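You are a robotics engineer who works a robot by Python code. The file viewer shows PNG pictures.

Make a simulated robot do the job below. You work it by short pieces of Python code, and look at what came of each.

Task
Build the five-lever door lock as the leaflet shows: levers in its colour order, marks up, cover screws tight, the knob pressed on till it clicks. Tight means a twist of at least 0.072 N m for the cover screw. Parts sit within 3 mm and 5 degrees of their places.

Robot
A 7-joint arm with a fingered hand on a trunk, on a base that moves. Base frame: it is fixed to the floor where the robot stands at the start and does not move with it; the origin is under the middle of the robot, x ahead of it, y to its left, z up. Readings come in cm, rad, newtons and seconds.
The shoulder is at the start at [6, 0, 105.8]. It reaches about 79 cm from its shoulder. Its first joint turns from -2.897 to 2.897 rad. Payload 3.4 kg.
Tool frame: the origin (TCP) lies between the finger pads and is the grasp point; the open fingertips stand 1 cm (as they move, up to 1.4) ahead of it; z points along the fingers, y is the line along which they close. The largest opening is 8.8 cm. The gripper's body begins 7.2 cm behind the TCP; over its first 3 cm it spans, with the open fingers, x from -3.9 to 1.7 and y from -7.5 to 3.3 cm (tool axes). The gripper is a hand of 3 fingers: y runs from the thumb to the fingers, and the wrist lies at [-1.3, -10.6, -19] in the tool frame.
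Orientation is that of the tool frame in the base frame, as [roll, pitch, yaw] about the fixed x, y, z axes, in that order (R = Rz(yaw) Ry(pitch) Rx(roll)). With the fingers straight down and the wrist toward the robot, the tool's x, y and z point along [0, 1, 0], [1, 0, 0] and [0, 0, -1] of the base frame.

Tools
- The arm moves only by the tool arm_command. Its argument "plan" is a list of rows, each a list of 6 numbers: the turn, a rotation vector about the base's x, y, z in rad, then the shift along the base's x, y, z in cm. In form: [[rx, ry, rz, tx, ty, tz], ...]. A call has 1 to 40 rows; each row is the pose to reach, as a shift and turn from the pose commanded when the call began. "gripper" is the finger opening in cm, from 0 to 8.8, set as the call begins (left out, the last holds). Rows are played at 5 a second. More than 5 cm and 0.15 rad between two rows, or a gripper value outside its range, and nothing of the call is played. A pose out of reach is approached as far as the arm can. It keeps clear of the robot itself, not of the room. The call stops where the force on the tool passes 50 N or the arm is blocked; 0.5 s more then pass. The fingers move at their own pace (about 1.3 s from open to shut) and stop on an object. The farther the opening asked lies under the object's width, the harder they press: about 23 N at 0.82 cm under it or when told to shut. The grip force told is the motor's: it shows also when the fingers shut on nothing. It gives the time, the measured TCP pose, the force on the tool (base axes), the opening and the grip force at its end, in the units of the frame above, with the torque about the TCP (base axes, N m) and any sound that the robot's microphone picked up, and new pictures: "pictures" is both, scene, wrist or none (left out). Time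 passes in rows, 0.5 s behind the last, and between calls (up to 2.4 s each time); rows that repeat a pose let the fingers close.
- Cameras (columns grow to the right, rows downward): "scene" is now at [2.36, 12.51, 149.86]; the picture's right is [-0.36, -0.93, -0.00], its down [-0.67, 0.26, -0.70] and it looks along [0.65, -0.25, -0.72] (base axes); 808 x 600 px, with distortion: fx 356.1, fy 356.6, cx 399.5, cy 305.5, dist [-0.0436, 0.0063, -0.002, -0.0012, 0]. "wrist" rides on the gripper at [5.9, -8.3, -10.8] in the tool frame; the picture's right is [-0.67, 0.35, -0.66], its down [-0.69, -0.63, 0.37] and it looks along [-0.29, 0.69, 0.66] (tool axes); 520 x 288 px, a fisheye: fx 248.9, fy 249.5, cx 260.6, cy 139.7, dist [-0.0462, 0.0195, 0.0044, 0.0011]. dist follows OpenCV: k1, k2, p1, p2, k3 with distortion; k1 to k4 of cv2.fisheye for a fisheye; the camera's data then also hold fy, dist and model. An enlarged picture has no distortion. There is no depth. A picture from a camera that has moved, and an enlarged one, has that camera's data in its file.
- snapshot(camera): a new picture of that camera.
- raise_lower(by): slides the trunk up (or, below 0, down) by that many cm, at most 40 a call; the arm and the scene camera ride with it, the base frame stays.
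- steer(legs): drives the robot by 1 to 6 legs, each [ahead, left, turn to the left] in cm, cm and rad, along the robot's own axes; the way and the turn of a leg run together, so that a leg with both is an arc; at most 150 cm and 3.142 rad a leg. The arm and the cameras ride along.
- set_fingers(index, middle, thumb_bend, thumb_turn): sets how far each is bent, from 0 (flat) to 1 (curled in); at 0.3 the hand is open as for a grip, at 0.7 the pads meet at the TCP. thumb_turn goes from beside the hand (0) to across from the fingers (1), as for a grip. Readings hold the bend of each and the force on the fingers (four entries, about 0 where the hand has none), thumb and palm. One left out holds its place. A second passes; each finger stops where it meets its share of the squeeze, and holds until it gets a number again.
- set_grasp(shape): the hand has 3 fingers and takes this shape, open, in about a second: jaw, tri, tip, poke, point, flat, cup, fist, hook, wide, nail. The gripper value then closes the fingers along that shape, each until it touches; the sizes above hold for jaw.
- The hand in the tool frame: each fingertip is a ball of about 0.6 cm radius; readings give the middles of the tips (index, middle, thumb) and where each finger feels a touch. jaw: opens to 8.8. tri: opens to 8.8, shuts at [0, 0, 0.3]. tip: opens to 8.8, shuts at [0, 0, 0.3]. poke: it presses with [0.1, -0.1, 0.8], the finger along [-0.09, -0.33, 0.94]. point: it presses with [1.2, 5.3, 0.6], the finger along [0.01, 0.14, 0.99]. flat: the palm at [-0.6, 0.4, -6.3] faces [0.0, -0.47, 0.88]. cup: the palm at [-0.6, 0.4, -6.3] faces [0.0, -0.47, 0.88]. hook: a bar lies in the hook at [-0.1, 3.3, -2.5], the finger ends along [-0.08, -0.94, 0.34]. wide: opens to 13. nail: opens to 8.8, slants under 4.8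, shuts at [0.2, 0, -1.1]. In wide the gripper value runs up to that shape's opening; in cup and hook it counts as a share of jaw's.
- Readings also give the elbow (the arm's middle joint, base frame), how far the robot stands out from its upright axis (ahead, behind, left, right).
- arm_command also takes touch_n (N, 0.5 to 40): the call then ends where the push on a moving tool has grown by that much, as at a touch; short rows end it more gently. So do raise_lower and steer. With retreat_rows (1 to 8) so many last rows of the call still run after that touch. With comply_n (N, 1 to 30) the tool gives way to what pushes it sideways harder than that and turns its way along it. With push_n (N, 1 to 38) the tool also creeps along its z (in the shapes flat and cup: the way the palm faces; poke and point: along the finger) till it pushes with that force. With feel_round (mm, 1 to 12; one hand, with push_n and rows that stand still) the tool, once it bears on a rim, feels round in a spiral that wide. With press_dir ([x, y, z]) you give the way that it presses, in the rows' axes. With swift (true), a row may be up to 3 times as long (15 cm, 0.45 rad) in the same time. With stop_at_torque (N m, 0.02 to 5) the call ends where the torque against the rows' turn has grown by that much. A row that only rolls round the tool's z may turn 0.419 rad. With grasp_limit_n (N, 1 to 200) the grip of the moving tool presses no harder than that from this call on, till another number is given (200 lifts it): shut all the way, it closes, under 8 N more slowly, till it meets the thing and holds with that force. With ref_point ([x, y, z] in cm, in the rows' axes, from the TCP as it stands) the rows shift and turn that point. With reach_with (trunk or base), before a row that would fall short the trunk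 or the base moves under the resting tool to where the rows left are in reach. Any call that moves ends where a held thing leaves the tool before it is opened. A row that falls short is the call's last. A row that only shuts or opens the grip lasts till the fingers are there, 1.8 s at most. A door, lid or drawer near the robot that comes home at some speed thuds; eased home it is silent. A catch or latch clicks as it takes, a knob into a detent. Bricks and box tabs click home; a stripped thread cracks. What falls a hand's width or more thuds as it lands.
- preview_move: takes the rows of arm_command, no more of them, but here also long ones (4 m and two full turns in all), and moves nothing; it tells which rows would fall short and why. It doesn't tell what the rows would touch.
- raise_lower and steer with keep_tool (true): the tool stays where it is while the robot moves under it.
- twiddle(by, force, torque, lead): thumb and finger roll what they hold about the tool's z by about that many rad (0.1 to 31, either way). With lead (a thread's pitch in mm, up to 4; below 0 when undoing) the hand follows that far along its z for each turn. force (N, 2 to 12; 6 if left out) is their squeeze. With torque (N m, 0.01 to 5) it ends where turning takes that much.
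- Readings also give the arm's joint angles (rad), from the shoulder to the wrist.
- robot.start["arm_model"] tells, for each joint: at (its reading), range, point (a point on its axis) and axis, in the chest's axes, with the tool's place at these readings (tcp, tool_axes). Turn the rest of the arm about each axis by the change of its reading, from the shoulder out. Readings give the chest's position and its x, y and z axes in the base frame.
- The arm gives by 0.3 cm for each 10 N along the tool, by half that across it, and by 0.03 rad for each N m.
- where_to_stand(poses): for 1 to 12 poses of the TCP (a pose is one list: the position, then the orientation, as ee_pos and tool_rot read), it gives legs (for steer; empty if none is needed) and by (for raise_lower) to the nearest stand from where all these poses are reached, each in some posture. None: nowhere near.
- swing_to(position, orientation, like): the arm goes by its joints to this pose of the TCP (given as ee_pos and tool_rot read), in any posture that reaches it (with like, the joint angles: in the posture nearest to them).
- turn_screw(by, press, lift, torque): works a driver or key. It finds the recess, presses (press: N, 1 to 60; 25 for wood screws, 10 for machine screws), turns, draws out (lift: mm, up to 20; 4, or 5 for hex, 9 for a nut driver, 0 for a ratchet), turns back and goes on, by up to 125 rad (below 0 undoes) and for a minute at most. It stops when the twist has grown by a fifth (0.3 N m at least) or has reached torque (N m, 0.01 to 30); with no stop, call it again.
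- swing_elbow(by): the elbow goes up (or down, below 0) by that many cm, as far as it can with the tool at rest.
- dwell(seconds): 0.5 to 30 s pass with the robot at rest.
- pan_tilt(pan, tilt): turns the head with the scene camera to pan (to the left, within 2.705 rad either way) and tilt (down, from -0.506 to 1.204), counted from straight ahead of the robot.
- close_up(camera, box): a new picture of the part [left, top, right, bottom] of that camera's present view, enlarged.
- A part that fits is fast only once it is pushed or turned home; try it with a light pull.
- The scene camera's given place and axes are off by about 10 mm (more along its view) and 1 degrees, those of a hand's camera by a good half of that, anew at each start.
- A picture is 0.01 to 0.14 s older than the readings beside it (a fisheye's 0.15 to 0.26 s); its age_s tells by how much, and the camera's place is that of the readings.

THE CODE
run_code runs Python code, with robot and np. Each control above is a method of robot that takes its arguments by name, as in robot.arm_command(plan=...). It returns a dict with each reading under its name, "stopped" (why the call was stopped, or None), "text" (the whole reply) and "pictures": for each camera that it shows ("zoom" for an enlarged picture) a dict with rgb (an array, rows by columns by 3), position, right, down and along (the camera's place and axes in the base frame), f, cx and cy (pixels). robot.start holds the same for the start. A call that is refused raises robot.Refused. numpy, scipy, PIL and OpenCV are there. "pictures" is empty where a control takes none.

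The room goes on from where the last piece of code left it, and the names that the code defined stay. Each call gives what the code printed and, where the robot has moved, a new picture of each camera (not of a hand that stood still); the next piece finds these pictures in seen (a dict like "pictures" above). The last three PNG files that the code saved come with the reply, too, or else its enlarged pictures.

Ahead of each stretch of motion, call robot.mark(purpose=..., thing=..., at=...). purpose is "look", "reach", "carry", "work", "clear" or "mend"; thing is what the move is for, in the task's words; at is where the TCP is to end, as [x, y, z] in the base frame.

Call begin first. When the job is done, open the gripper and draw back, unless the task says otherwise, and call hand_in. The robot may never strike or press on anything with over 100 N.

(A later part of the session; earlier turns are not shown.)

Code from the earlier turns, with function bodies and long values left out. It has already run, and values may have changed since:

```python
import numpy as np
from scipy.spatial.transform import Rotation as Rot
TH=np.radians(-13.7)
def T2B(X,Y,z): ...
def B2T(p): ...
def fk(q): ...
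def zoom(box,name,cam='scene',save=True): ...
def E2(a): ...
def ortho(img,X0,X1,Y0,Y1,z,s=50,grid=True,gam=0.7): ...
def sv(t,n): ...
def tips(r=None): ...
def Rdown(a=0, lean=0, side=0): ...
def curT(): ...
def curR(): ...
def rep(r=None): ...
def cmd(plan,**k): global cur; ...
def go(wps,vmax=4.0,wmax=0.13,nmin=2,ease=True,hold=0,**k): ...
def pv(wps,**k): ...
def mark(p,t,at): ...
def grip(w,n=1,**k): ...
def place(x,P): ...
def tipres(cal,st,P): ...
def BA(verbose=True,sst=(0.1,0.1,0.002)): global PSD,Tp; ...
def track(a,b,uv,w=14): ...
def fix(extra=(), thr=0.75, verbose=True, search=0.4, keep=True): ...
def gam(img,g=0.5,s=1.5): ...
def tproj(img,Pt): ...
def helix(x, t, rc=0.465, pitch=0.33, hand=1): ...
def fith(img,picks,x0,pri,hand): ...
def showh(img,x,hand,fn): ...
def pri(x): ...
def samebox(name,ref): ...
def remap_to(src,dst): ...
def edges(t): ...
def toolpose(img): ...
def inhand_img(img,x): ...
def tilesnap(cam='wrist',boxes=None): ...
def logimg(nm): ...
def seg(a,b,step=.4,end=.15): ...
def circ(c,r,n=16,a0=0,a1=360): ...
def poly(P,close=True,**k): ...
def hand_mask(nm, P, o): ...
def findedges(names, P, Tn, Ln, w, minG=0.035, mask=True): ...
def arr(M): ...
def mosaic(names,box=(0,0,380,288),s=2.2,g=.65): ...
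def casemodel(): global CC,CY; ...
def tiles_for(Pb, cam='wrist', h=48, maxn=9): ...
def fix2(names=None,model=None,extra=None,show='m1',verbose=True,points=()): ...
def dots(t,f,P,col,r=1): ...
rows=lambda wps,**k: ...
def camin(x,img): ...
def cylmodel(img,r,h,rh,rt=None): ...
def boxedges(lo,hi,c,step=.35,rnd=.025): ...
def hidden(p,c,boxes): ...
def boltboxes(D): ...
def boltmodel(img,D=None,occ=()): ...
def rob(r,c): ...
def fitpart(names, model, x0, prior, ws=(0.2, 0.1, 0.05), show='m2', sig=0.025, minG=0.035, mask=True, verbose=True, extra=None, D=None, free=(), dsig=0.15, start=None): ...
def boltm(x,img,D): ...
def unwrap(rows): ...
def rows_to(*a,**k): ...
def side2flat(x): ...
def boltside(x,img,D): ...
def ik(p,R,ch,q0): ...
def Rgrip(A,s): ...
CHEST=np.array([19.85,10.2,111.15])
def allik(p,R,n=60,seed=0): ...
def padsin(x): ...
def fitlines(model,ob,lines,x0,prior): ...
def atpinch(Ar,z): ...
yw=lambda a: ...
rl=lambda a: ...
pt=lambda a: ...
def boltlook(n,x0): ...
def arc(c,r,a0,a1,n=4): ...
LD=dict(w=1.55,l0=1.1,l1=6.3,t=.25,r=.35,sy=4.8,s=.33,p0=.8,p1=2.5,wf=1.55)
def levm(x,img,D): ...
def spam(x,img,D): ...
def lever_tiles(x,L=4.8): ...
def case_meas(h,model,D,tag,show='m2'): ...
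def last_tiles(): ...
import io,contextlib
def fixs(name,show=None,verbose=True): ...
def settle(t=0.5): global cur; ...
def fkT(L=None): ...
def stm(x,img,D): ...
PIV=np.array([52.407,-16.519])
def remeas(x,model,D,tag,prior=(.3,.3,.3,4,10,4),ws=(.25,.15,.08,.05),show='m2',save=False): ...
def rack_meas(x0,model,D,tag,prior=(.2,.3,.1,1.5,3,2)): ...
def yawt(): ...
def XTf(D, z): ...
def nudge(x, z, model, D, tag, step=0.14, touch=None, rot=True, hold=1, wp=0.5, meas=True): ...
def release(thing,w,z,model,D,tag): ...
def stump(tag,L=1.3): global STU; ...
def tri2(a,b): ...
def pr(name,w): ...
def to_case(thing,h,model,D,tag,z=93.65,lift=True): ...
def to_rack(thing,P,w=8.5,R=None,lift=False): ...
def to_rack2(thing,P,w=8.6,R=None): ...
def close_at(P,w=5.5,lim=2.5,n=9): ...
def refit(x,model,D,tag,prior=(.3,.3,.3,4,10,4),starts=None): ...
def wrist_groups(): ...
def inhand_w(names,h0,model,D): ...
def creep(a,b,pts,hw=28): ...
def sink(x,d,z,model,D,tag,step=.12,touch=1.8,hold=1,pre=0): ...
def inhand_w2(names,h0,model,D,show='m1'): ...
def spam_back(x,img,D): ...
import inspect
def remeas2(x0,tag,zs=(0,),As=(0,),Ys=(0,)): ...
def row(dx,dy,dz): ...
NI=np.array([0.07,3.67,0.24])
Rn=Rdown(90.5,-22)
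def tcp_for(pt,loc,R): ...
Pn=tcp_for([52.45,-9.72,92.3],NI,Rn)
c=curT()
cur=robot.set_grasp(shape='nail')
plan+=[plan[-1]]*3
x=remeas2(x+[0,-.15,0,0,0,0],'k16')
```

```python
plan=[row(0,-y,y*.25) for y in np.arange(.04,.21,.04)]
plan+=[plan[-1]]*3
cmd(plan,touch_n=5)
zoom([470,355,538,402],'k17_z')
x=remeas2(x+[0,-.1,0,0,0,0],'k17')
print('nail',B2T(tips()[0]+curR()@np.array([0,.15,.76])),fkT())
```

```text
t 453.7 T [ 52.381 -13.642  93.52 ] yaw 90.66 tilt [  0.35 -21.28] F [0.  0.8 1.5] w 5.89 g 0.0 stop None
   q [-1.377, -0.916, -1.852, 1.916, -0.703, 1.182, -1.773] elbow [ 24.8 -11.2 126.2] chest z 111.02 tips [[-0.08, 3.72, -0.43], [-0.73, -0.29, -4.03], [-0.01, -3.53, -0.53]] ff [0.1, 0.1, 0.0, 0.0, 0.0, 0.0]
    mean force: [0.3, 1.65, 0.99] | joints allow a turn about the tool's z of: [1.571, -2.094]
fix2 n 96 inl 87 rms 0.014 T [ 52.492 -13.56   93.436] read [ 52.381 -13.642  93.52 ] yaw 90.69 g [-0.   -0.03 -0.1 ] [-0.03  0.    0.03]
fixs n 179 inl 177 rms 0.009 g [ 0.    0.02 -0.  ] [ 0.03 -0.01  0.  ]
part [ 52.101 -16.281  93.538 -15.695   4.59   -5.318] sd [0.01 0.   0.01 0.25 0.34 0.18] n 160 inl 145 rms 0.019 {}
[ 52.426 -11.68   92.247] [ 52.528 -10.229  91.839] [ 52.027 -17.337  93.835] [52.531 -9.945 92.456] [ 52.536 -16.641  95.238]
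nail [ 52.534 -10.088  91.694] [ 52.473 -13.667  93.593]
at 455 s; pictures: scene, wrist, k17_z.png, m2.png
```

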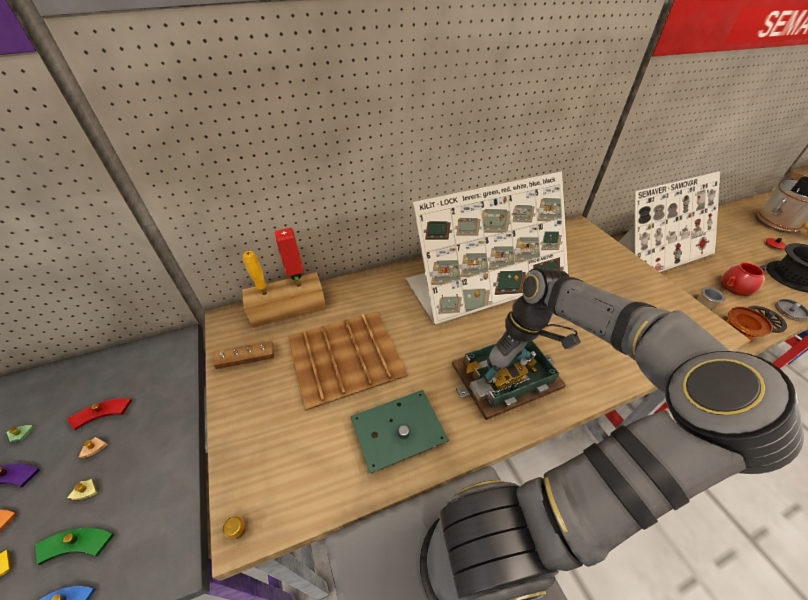

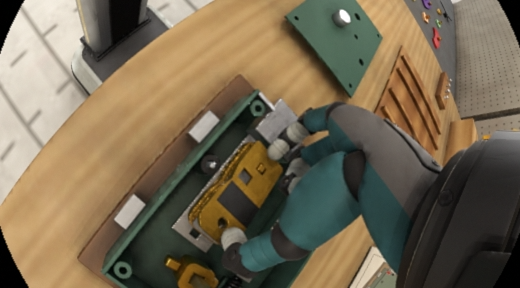

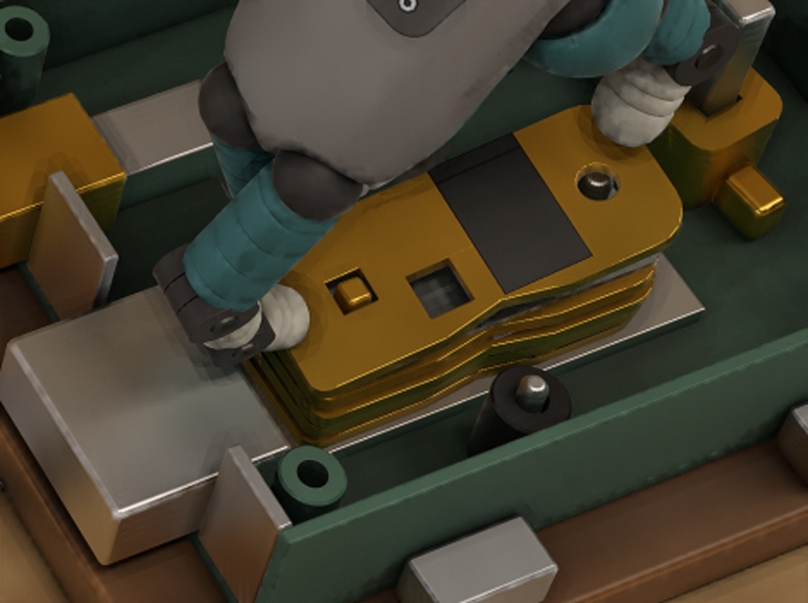

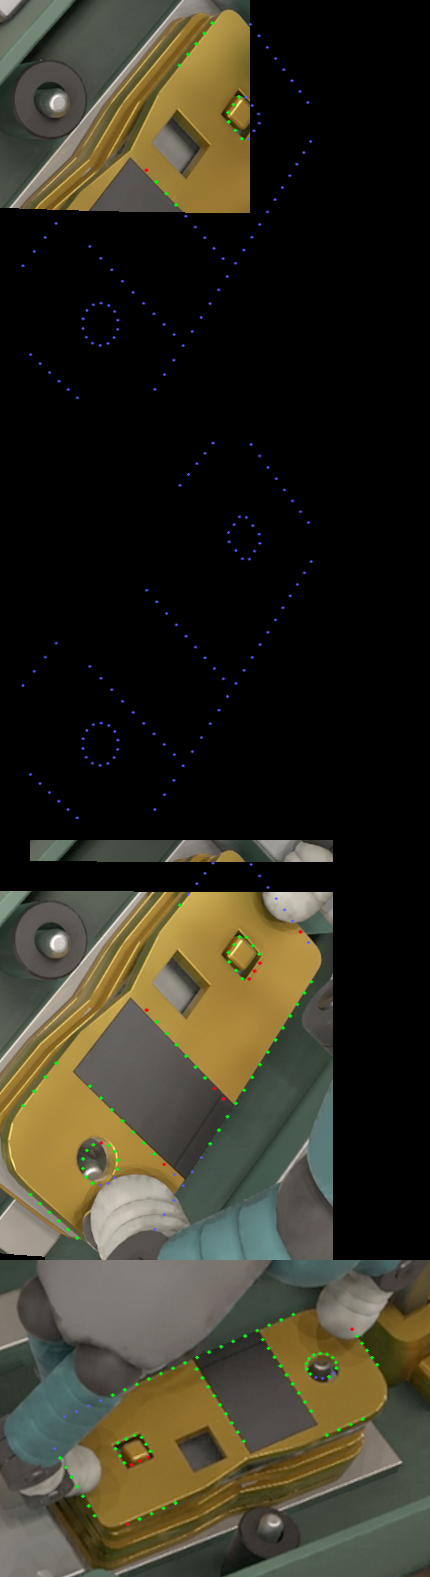

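```python
cmd([row(0,.25,.03),row(0,.5,.2),row(0,.7,.7),row(0,.7,1.3),row(0,.7,1.3),row(0,.7,1.3)])
zoom([470,355,538,402],'k18_z')
x=remeas2(np.array([52.2,-16.3,93.4,-13.8,0,-3]),'k18')
x=fitpart([n for n in last_tiles() if n[0]=='t'][-3:]+['k18_c'],levm,x,[.4,.4,.5,8,8,4],D=LD,ws=(.08,.05)) if False else x
```

```text
t 459.2 T [ 52.366 -12.987  94.73 ] yaw 90.66 tilt [  0.35 -21.39] F [ 0.5  0.4 -0.7] w 5.91 g 0.1 stop None
   q [-1.358, -0.89, -1.813, 1.932, -0.681, 1.196, -1.763] elbow [ 24.6 -10.8 126.9] chest z 111.02 tips [[0.11, 3.49, -0.4], [-0.73, -0.29, -4.03], [-0.01, -3.53, -0.53]] ff [0.0, 0.0, 0.0, 0.1, 0.0, 0.1]
    mean force: [0.05, 0.07, 0.2] | joints allow a turn about the tool's z of: [1.571, -2.094]
fix2 n 100 inl 100 rms 0.011 T [ 52.458 -12.973  94.693] read [ 52.366 -12.987  94.73 ] yaw 90.62 g [0.01 0.02 0.02] [-0.12  0.14 -0.07]
fixs n 190 inl 182 rms 0.009 g [0.01 0.02 0.  ] [ 0.03 -0.02  0.01]
part [ 52.309 -16.352  93.392 -13.706   0.883  -1.669] sd [0.01 0.   0.01 0.2  0.37 0.15] n 161 inl 156 rms 0.013 {}
[ 52.427 -11.7    92.258] [ 52.465 -10.234  91.9  ] [ 52.282 -17.421  93.653] [52.314 -9.587 93.763] [ 52.497 -16.051  96.501]
at 459 s; pictures: scene, wrist, k18_z.png, m2.png
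```

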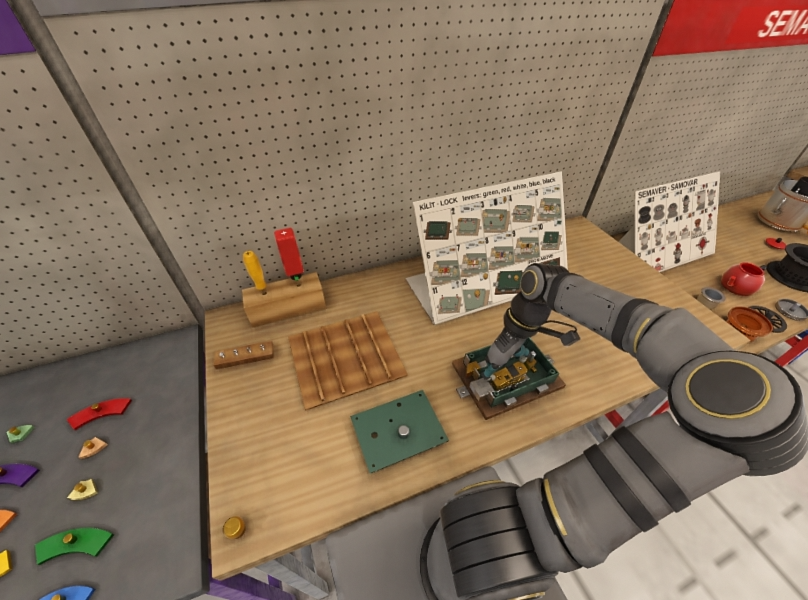

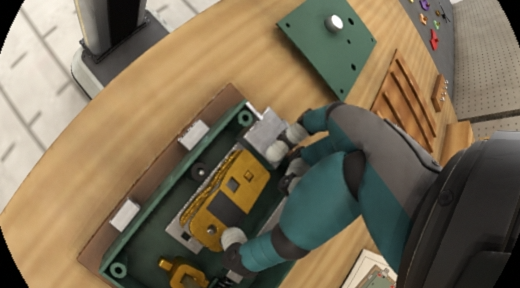

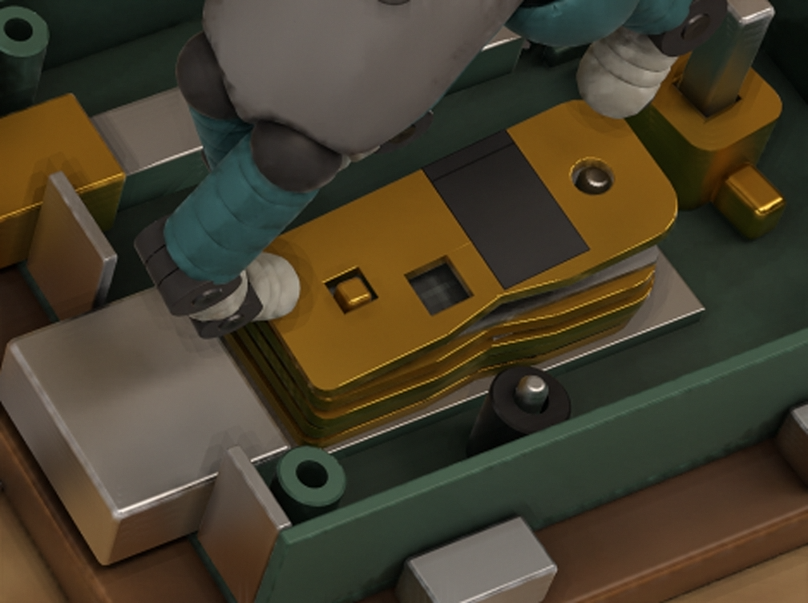

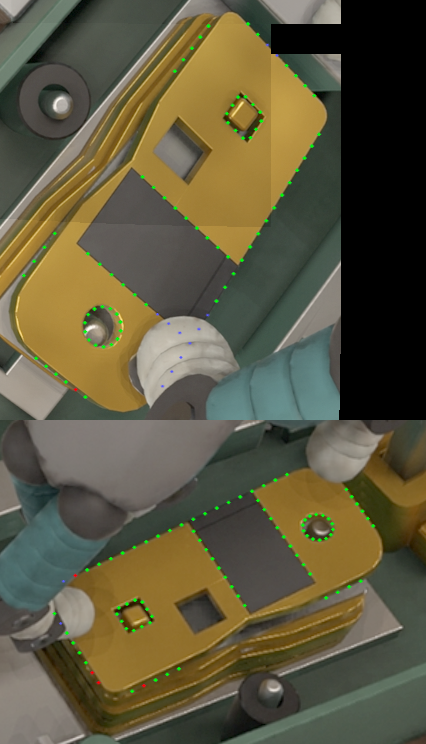

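```python
Bm=E2(TH)
def Rpart(x,R0): return Bm@Rot.from_euler('xyz',x[3:],degrees=True).as_matrix()@Bm.T@R0
xg=x.copy();xg[4]=0
Rg=Rpart(xg,Rdown(0));NL=np.array([0.1,0,-0.6])
Pg=tcp_for(place(xg,np.array([0.12,2.6,-0.03])),NL,Rg);up=-B2T(Rg[:,2])
print(Pg,up)
c=curT()
W=[(c+[0,-.3,1.6],Rdown(70,-14)),(Pg+up*3.5,Rpart(xg,Rdown(25))),(Pg+up*1.2,Rg)]
pv(W,vmax=1.5)
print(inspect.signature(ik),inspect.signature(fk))
q=np.array(cur['joint angles'])
for p,R in W:
    try:
        r=ik(T2B(*p),R,CHEST,q);print(r);q=r[0] if isinstance(r,tuple) else r
    except Exception as e: print(e)
```

```text
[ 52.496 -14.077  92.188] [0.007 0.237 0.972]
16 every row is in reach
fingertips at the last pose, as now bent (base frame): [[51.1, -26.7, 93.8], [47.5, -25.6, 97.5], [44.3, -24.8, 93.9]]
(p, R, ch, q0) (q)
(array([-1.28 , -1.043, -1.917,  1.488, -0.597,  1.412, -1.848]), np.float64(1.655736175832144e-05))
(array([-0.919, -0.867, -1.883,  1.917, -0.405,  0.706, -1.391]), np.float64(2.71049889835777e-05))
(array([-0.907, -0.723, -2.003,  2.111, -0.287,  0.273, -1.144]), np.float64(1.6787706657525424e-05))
at 459 s; pictures: scene, wrist
```

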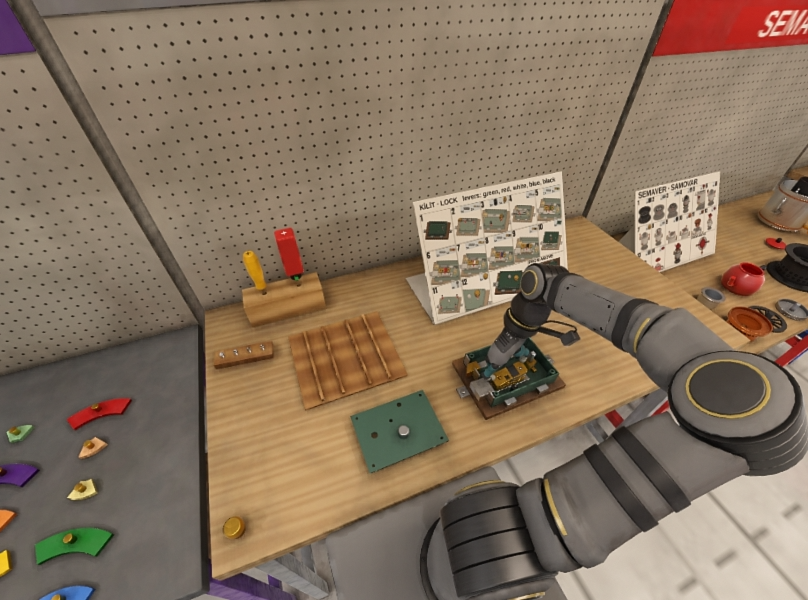

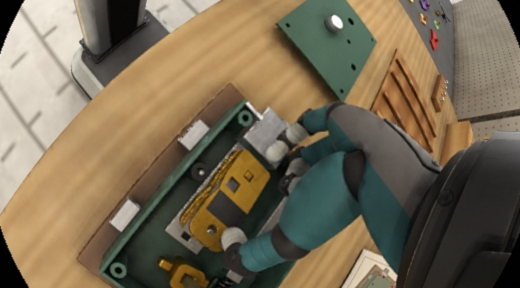

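```python
mark('mend','black lever',Pg)
go(W,vmax=1.5,hold=2,gripper=3.8)
x=remeas2(x,'k19')
zoom([450,325,570,420],'k19_z')
def loc(x,p): return Rot.from_euler('xyz',x[3:],degrees=True).as_matrix().T@(np.array(p)-x[:3])
print('tips in lever frame',loc(x,B2T(tips()[0])),loc(x,B2T(tips()[2])))
```

```text
t 463.0 T [ 52.434 -13.774  93.32 ] yaw -1.82 tilt [ -0.52 -13.39] F [ 0.  -0.2  0.5] w 3.93 g 0.2 stop None
   q [-0.972, -0.421, -1.829, 2.456, -0.271, 0.007, -0.782] elbow [ 22.1  -1.3 134.6] chest z 111.02 tips [[0.11, 2.56, -1.14], [-0.73, -0.29, -4.03], [0.02, -2.52, -1.21]] ff [0.0, 0.1, 0.1, 0.0, 0.1, 0.1]
    mean force: [-0.35, -0.2, -0.56] | joints allow a turn about the tool's z of: [0.349, -3.491]
fix2 n 124 inl 119 rms 0.011 T [ 52.463 -13.872  93.525] read [ 52.434 -13.774  93.32 ] yaw -1.62 g [-0.01 -0.2   0.17] [ 0.06  0.   -0.05]
fixs n 155 inl 145 rms 0.010 g [-0.    0.04 -0.01] [ 0.06 -0.   -0.01]
part [ 52.292 -16.332  93.426 -14.163   0.208  -1.676] sd [0.02 0.01 0.02 0.33 0.38 0.21] n 119 inl 110 rms 0.012 {}
[ 52.423 -11.689  92.254] [ 52.465 -10.226  91.885] [ 52.262 -17.398  93.695] [ 55.029 -13.571  94.616] [ 49.949 -13.502  94.69 ]
tips in lever frame [2.651 2.46  1.858] [-2.429  2.369  1.893]
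at 463 s; pictures: scene, wrist, m2.png, k19_z.png
```

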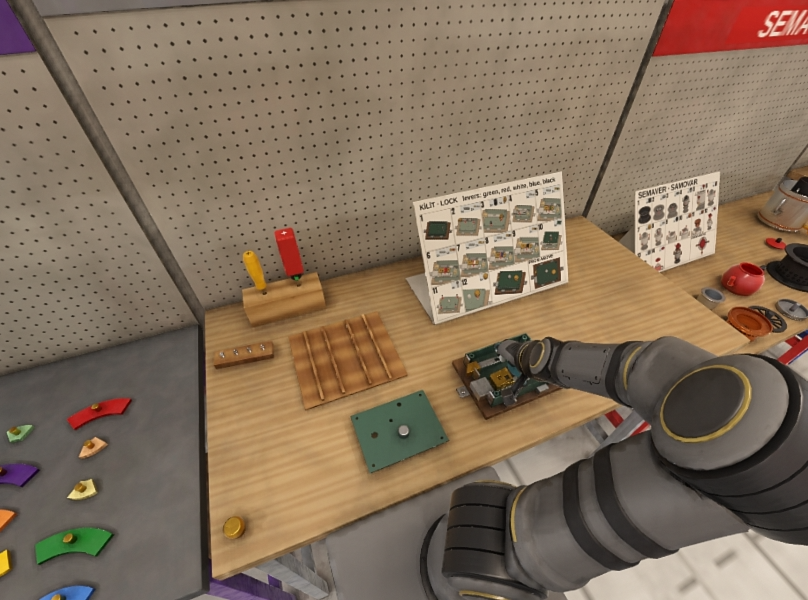

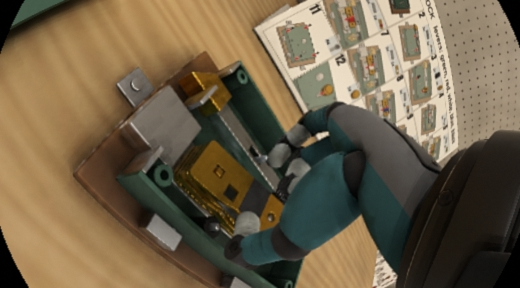

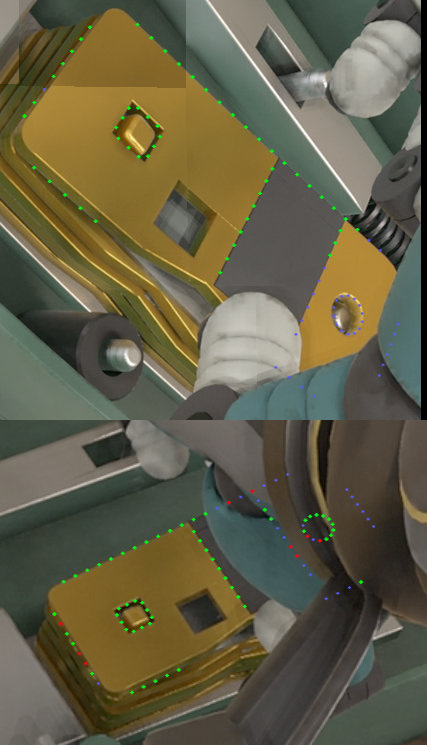

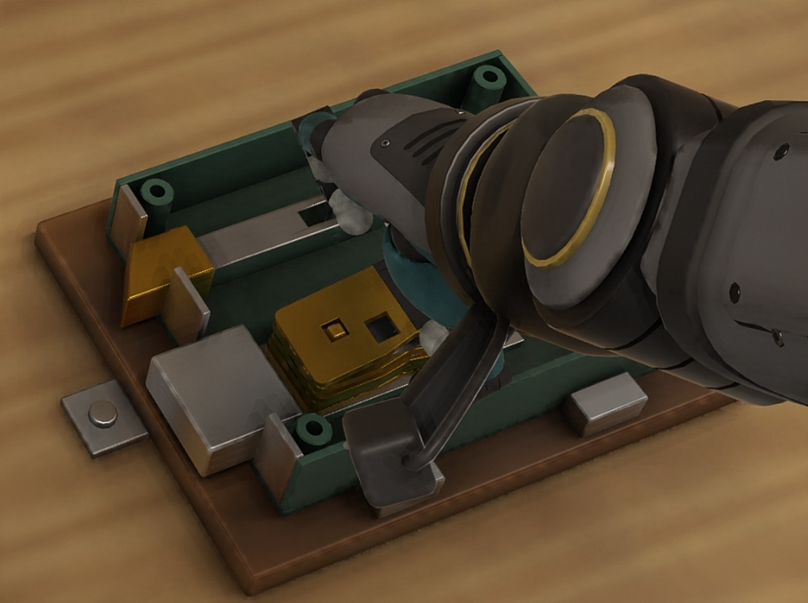

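```python
A=Rot.from_euler('xyz',x[3:],degrees=True).as_matrix();d=A@np.array([0.0,0.18,-1.32])
cmd([row(*(d*f)) for f in (.3,.6,.85,1,1,1)],gripper=3.4,touch_n=3)
fix2(show=None)
print('tips in lever frame',loc(x,B2T(tips()[0])),loc(x,B2T(tips()[2])))
zoom([215,140,315,240],'k20_w','wrist')
```

```text
t 464.4 T [ 52.527 -13.988  92.14 ] yaw -1.70 tilt [ -0.6  -13.38] F [-0.3 -0.3  0.1] w 3.28 g 0.1 stop None
   q [-1.073, -0.436, -1.944, 2.454, -0.281, -0.037, -0.794] elbow [ 22.7  -2.  134.4] chest z 111.02 tips [[0.14, 2.15, -1.07], [-0.69, -0.37, -3.88], [0.06, -2.26, -1.1]] ff [0.0, 0.0, 0.1, 0.0, 0.1, 0.0]
    mean force: [-0.03, -0.47, -0.6] | joints allow a turn about the tool's z of: [0.349, -3.491]
fix2 n 127 inl 124 rms 0.010 T [ 52.392 -14.02   92.253] read [ 52.527 -13.988  92.14 ] yaw -1.76 g [-0.01 -0.16 -0.02] [-0.05  0.06  0.05]
tips in lever frame [2.184 2.653 0.508] [-2.227  2.583  0.522]
at 464 s; pictures: scene, wrist, k20_w.png
```

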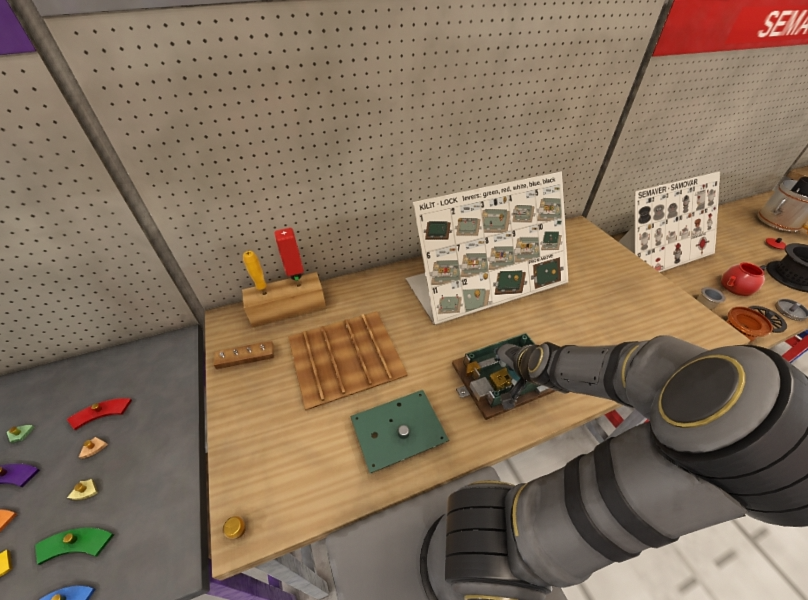

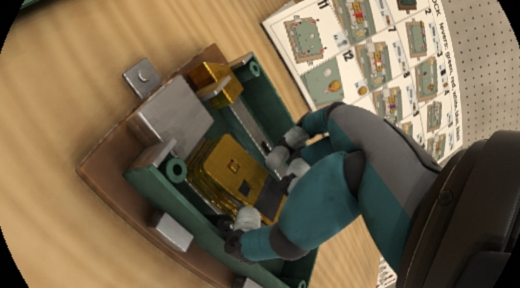

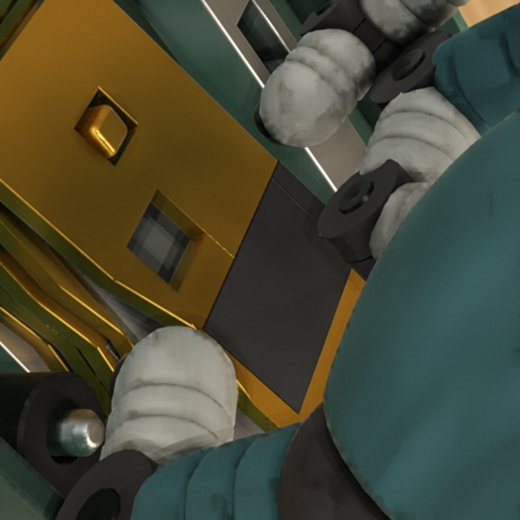

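```python
d=A@np.array([0.13,0.0,0.05])
cmd([row(*d)]*7,gripper=1.5,grasp_limit_n=4)
x=remeas2(x,'k21')
print('tips in lever frame',loc(x,B2T(tips()[0])),loc(x,B2T(tips()[2])))
zoom([215,140,315,240],'k21_w','wrist')
```

```text
t 466.6 T [ 52.561 -14.     92.19 ] yaw -1.76 tilt [ -0.61 -13.27] F [-0.1  0.1  0.8] w 1.47 g 2.8 stop None
   q [-1.084, -0.435, -1.95, 2.45, -0.278, -0.035, -0.791] elbow [ 22.9  -2.2 134.3] chest z 111.02 tips [[0.26, 1.18, -1.12], [-0.72, -0.31, -4.35], [0.13, -1.43, -1.15]] ff [1.1, 0.1, 0.1, 0.1, 1.3, 0.0]
    mean force: [0.15, 0.19, 1.17] | touch: [[0.1, 1.08, -0.78], -, [0.29, -1.35, -0.71]] | joints allow a turn about the tool's z of: [0.349, -3.491]
fix2 n 125 inl 122 rms 0.010 T [ 52.524 -13.936  92.245] read [ 52.561 -14.     92.19 ] yaw -1.75 g [ 0.04 -0.14 -0.09] [ 0.07  0.12 -0.04]
fixs n 154 inl 147 rms 0.008 g [ 0.    0.01 -0.01] [ 0.02 -0.01 -0.  ]
part [ 52.369 -16.342  93.415 -14.142   2.958  -0.157] sd [0.02 0.02 0.04 0.46 0.57 0.31] n 82 inl 71 rms 0.021 {}
[ 52.321 -11.697  92.247] [ 52.306 -10.232  91.878] [ 52.38  -17.408  93.684] [ 53.719 -13.461  93.275] [ 51.107 -13.501  93.334]
tips in lever frame [1.348 2.814 0.636] [-1.264  2.787  0.551]
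at 467 s; pictures: scene, wrist, m2.png, k21_w.png
```

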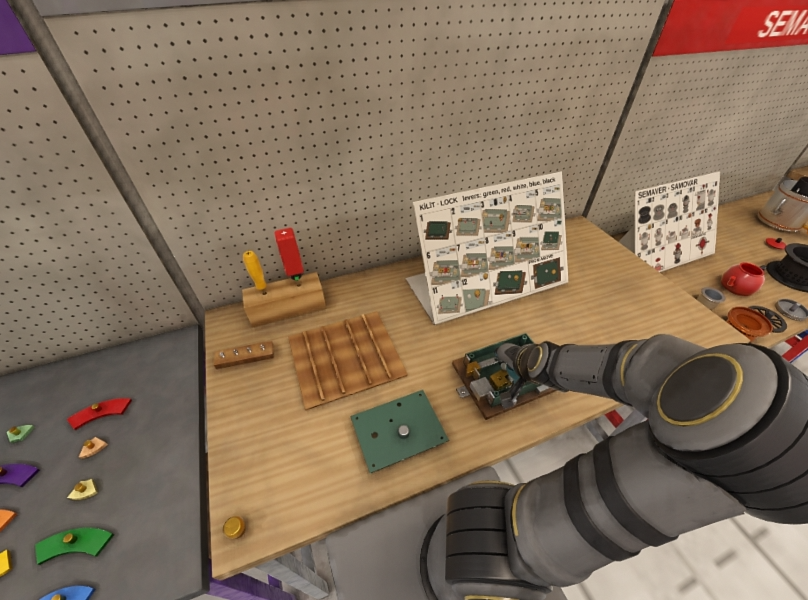

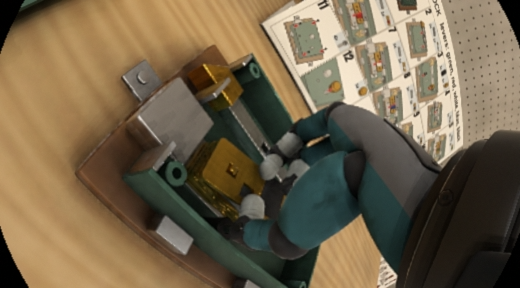

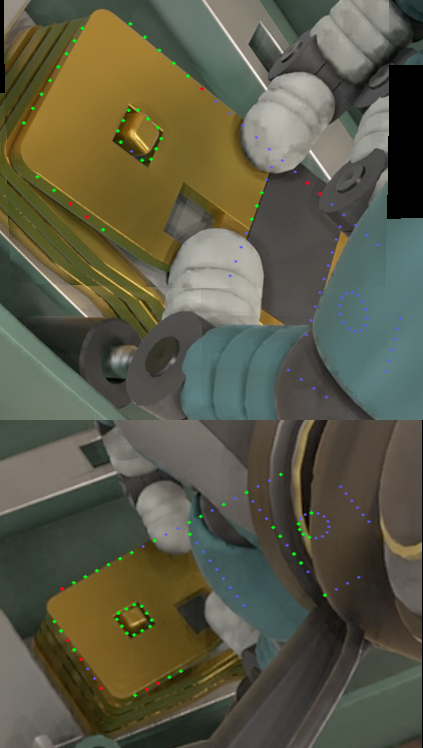

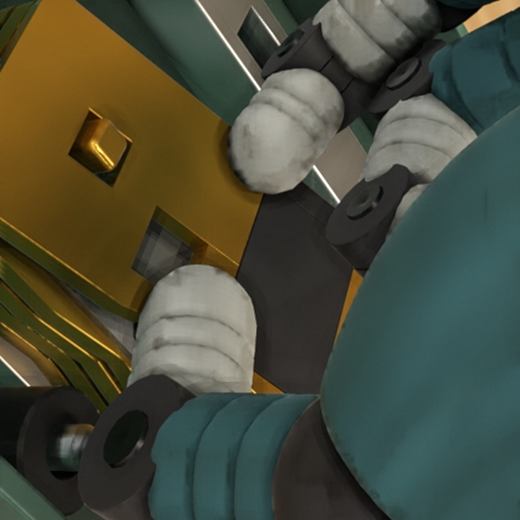

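```python
grip(0.9,n=3,grasp_limit_n=5)
zoom([215,140,315,240],'k22_w','wrist')
zoom([478,355,528,392],'k22_z')
```

```text
t 467.9 T [ 52.539 -13.995  92.19 ] yaw -1.70 tilt [ -0.6  -13.27] F [-0.3  0.1  1. ] w 0.65 g 0.8 stop None
   q [-1.082, -0.435, -1.95, 2.45, -0.278, -0.035, -0.791] elbow [ 23.   -2.  134.3] chest z 111.05 tips [[0.32, 0.95, -1.08], [-0.61, -0.32, -4.67], [0.1, -0.92, -1.23]] ff [0.0, 0.1, 0.0, 0.0, 0.0, 0.0]
    mean force: [0.07, 0.16, 0.55] | joints allow a turn about the tool's z of: [0.349, -3.491]
at 468 s; pictures: scene, wrist, k22_w.png, k22_z.png
```

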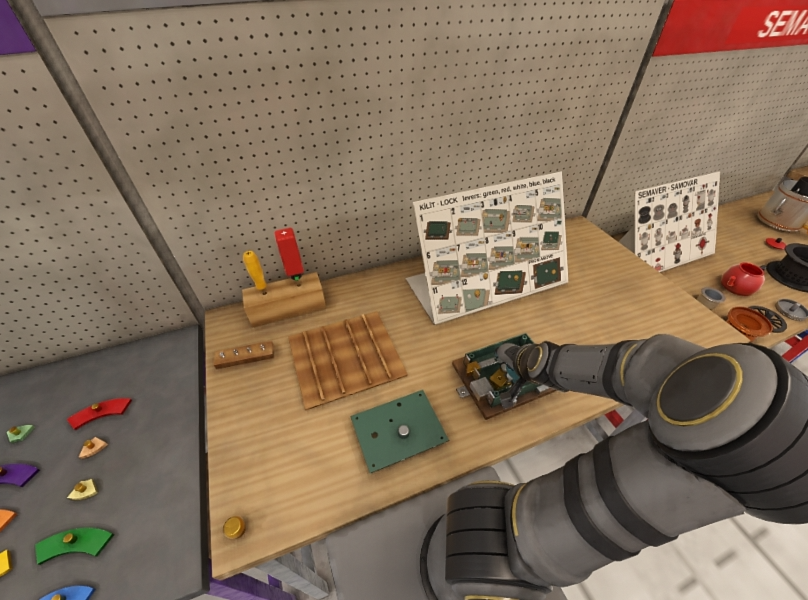

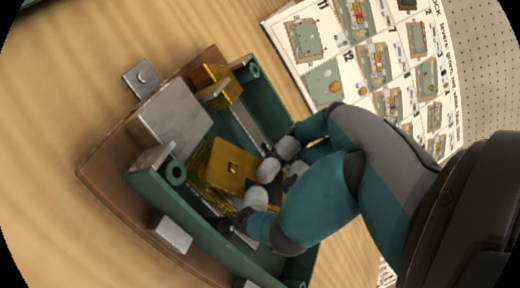

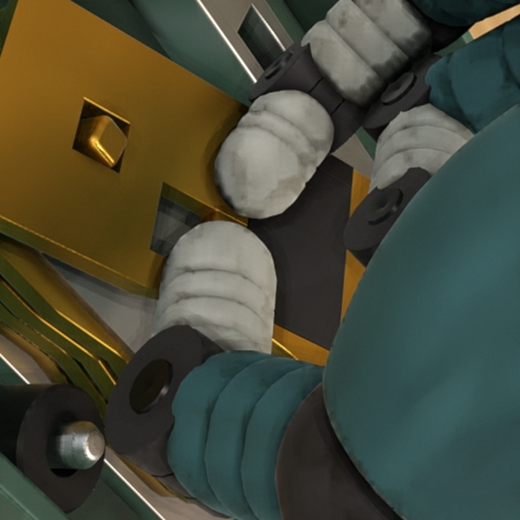

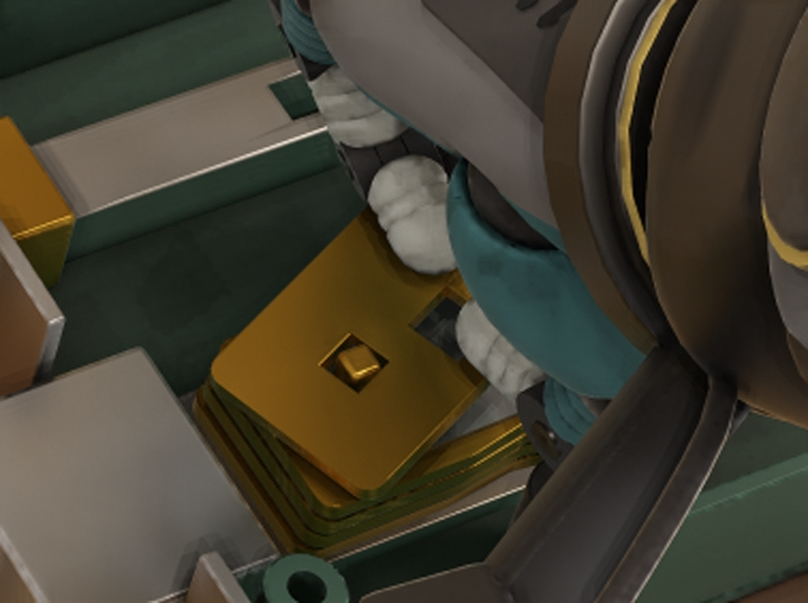

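```python
nm=fix2(extra=np.array([T2B(a,b,92.6) for a in (51,53,55) for b in (-10,-12,-14,-16)]),show=None)
zoom([450,325,570,420],'k22_c',save=False);fixs('k22_c')
def from_stump(s,ang):
    A=Rot.from_euler('xyz',ang,degrees=True).as_matrix();return np.r_[np.array(s)-A@np.array([0,LD['sy'],0]),ang]
def search(nm,starts,prior=(.4,.4,.5,8,8,6)):
    res=[]
    for x0 in starts:
        b=io.StringIO()
        try:
            with contextlib.redirect_stdout(b): y=fitpart(nm,levm,x0,list(prior),D=LD,ws=(.25,.15,.08,.05),show=None)
        except Exception as e: continue
        s=b.getvalue();n=int(s.split('inl ')[1].split()[0]);res.append((n,y))
    res.sort(key=lambda r:-r[0]);print([(n,y.round(2).tolist()) for n,y in res[:4]])
    return fitpart(nm,levm,res[0][1],list(prior),D=LD,ws=(.08,.05))
x=search(nm+['k22_c'],[from_stump([52.36,-11.68,92.0+.018*a],[-a,r,yw]) for a in (0,7,14) for yw in (15,20,25) for r in (0,10)])
print(place(x,np.array([0,LD['sy'],0])),'tips in lever frame',loc(x,B2T(tips()[0])),loc(x,B2T(tips()[2])),'pin top',loc(x,[*PIV,93.42]))
```

```text
fix2 n 125 inl 124 rms 0.011 T [ 52.574 -13.957  92.226] read [ 52.539 -13.995  92.19 ] yaw -1.78 g [ 0.05 -0.21 -0.12] [ 0.11  0.08 -0.02]
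fixs n 153 inl 146 rms 0.008 g [ 0.02  0.02 -0.01] [0.02 0.   0.02]
[(65, [53.8, -16.05, 92.14, 1.31, -8.67, 17.67]), (64, [53.6, -16.12, 92.07, 1.84, -5.0, 14.92]), (63, [53.6, -16.12, 92.05, 2.17, -4.59, 15.07]), (57, [54.06, -15.98, 93.44, -14.54, 7.14, 19.24])]
part [ 53.813 -16.043  92.105   1.682 -10.97   17.524] sd [0.03 0.03 0.05 0.18 0.82 0.17] n 74 inl 68 rms 0.021 {}
[ 52.346 -11.486  92.243] tips in lever frame [0.728 2.604 0.902] [-1.026  3.068  1.428] pin top [-1.206  0.016  1.573]
at 471 s; pictures: m2.png
```

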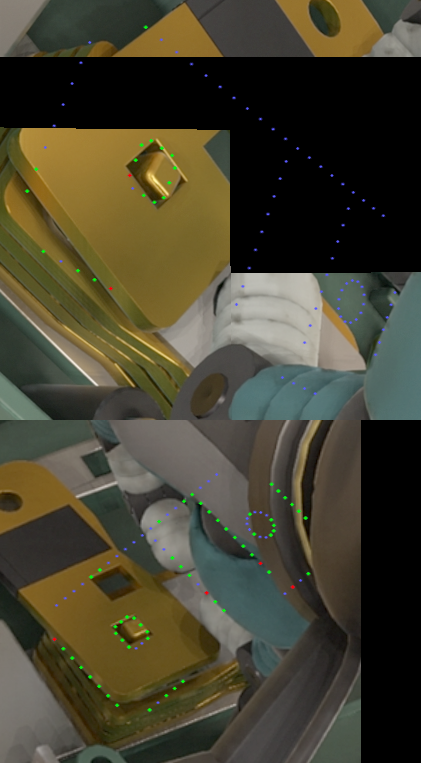

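```python
zoom([450,325,570,420],'k23_c');fixs('k23_c')
zoom([465,340,525,385],'k23_z')
zoom([150,70,320,240],'k23_w','wrist')
```

```text
fixs n 159 inl 145 rms 0.008 g [ 0.02  0.02 -0.01] [0.02 0.   0.03]
at 471 s; pictures: k23_c.png, k23_z.png, k23_w.png
```

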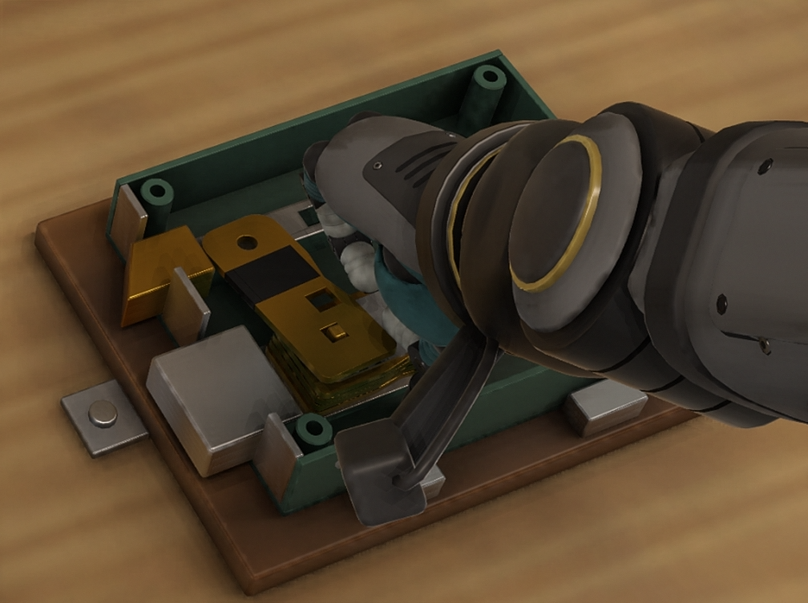

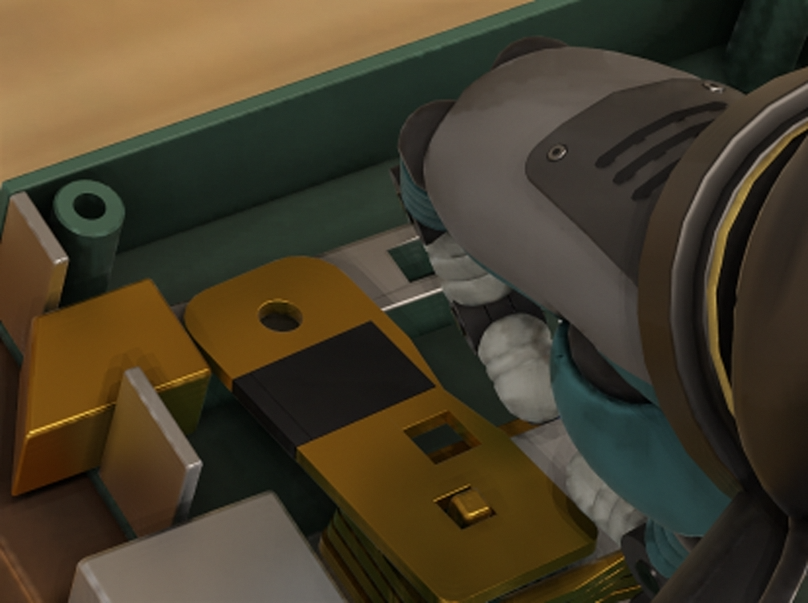

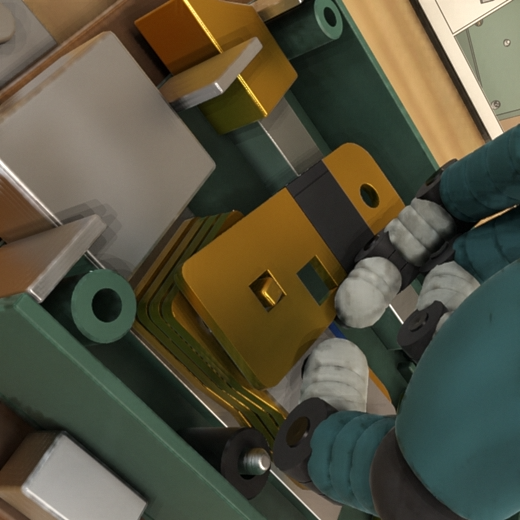

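```python
nm=fix2(extra=np.array([T2B(a,b,92.) for a in (51,53,55,57,58.5) for b in (-10,-12,-13.5)]),show=None)
x=search(nm+['k23_c'],[from_stump([52.36,-11.68,92.35],[a,r,yw]) for a in (10,14) for yw in (78,84,90) for r in (0,)])
print(place(x,np.array([0,LD['sy'],0])),[place(x,np.array([a,b,0])).round(2) for a in (-1.535,0,1.535) for b in (-1.1,6.3)],'tips in lever frame',loc(x,B2T(tips()[0])),loc(x,B2T(tips()[2])))
sv(ortho('c3_case',54,61,-16,-7,91.0,s=80),'o1')
```

```text
fix2 n 125 inl 123 rms 0.011 T [ 52.573 -13.956  92.227] read [ 52.539 -13.995  92.19 ] yaw -1.77 g [ 0.05 -0.2  -0.11] [ 0.11  0.08 -0.02]
[(87, [56.97, -11.73, 91.41, 11.15, 3.92, 88.61]), (82, [57.13, -11.75, 91.05, 12.91, 5.05, 90.3]), (76, [57.12, -12.1, 91.08, 12.25, 8.1, 87.41]), (68, [57.19, -12.79, 90.81, 11.29, 5.09, 80.41])]
part [ 56.965 -11.679  91.42   11.179   4.791  89.293] sd [0.02 0.02 0.02 0.14 0.47 0.2 ] n 101 inl 92 rms 0.019 {}
[ 52.268 -11.544  92.345] [array([ 58.03, -13.24,  91.34]), array([ 50.77, -13.03,  92.77]), array([ 58.04, -11.71,  91.21]), array([ 50.79, -11.5 ,  92.64]), array([ 58.06, -10.18,  91.08]), array([50.81, -9.97, 92.51])] tips in lever frame [-1.932  3.655  0.938] [-2.093  5.528  0.755]
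at 471 s; pictures: m2.png, o1.png
```

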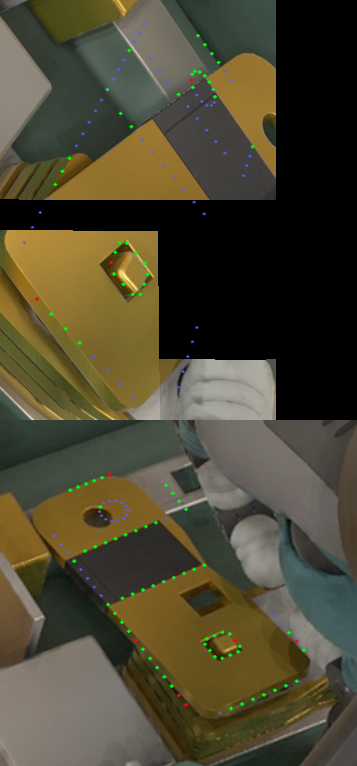

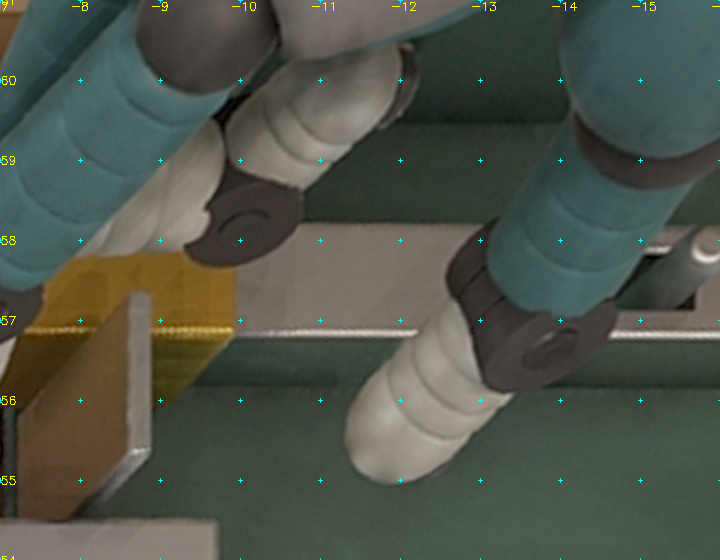

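```python
a=tri2(('k23_z',280,316),('k23_w',369,195));b=tri2(('k23_z',465,507),('k23_w',267,290));print(a,b)
a=a[0] if isinstance(a,tuple) else a;b=b[0] if isinstance(b,tuple) else b
```

```text
(array([ 55.88 , -11.217,  93.362]), np.float64(1.7427338799245884)) (array([ 52.381, -11.6  ,  92.423]), np.float64(0.013127849823397169))
at 471 s; pictures: none, as the robot has not moved
```

```python
settle(2.0)
zoom([450,325,570,420],'k24_c');fixs('k24_c')
zoom([465,340,525,385],'k24_z')
zoom([150,70,320,240],'k24_w','wrist')
```

```text
t 472.6 T [ 52.554 -14.012  92.18 ] yaw -1.70 tilt [ -0.6  -13.38] F [ 0.4 -1.   0.4] w 0.85 g 0.0 stop None
   q [-1.086, -0.435, -1.951, 2.45, -0.278, -0.037, -0.791] elbow [ 23.1  -2.2 134.2] chest z 111.05 tips [[0.32, 1.14, -1.01], [-0.63, -0.39, -3.93], [0.12, -1.06, -1.12]] ff [0.1, 0.1, 0.0, 0.0, 0.0, 0.1]
    mean force: [-0.04, -0.23, 0.06]
fixs n 157 inl 145 rms 0.009 g [ 0.02  0.02 -0.01] [0.03 0.   0.04]
at 473 s; pictures: scene, wrist, k24_c.png, k24_z.png, k24_w.png
```

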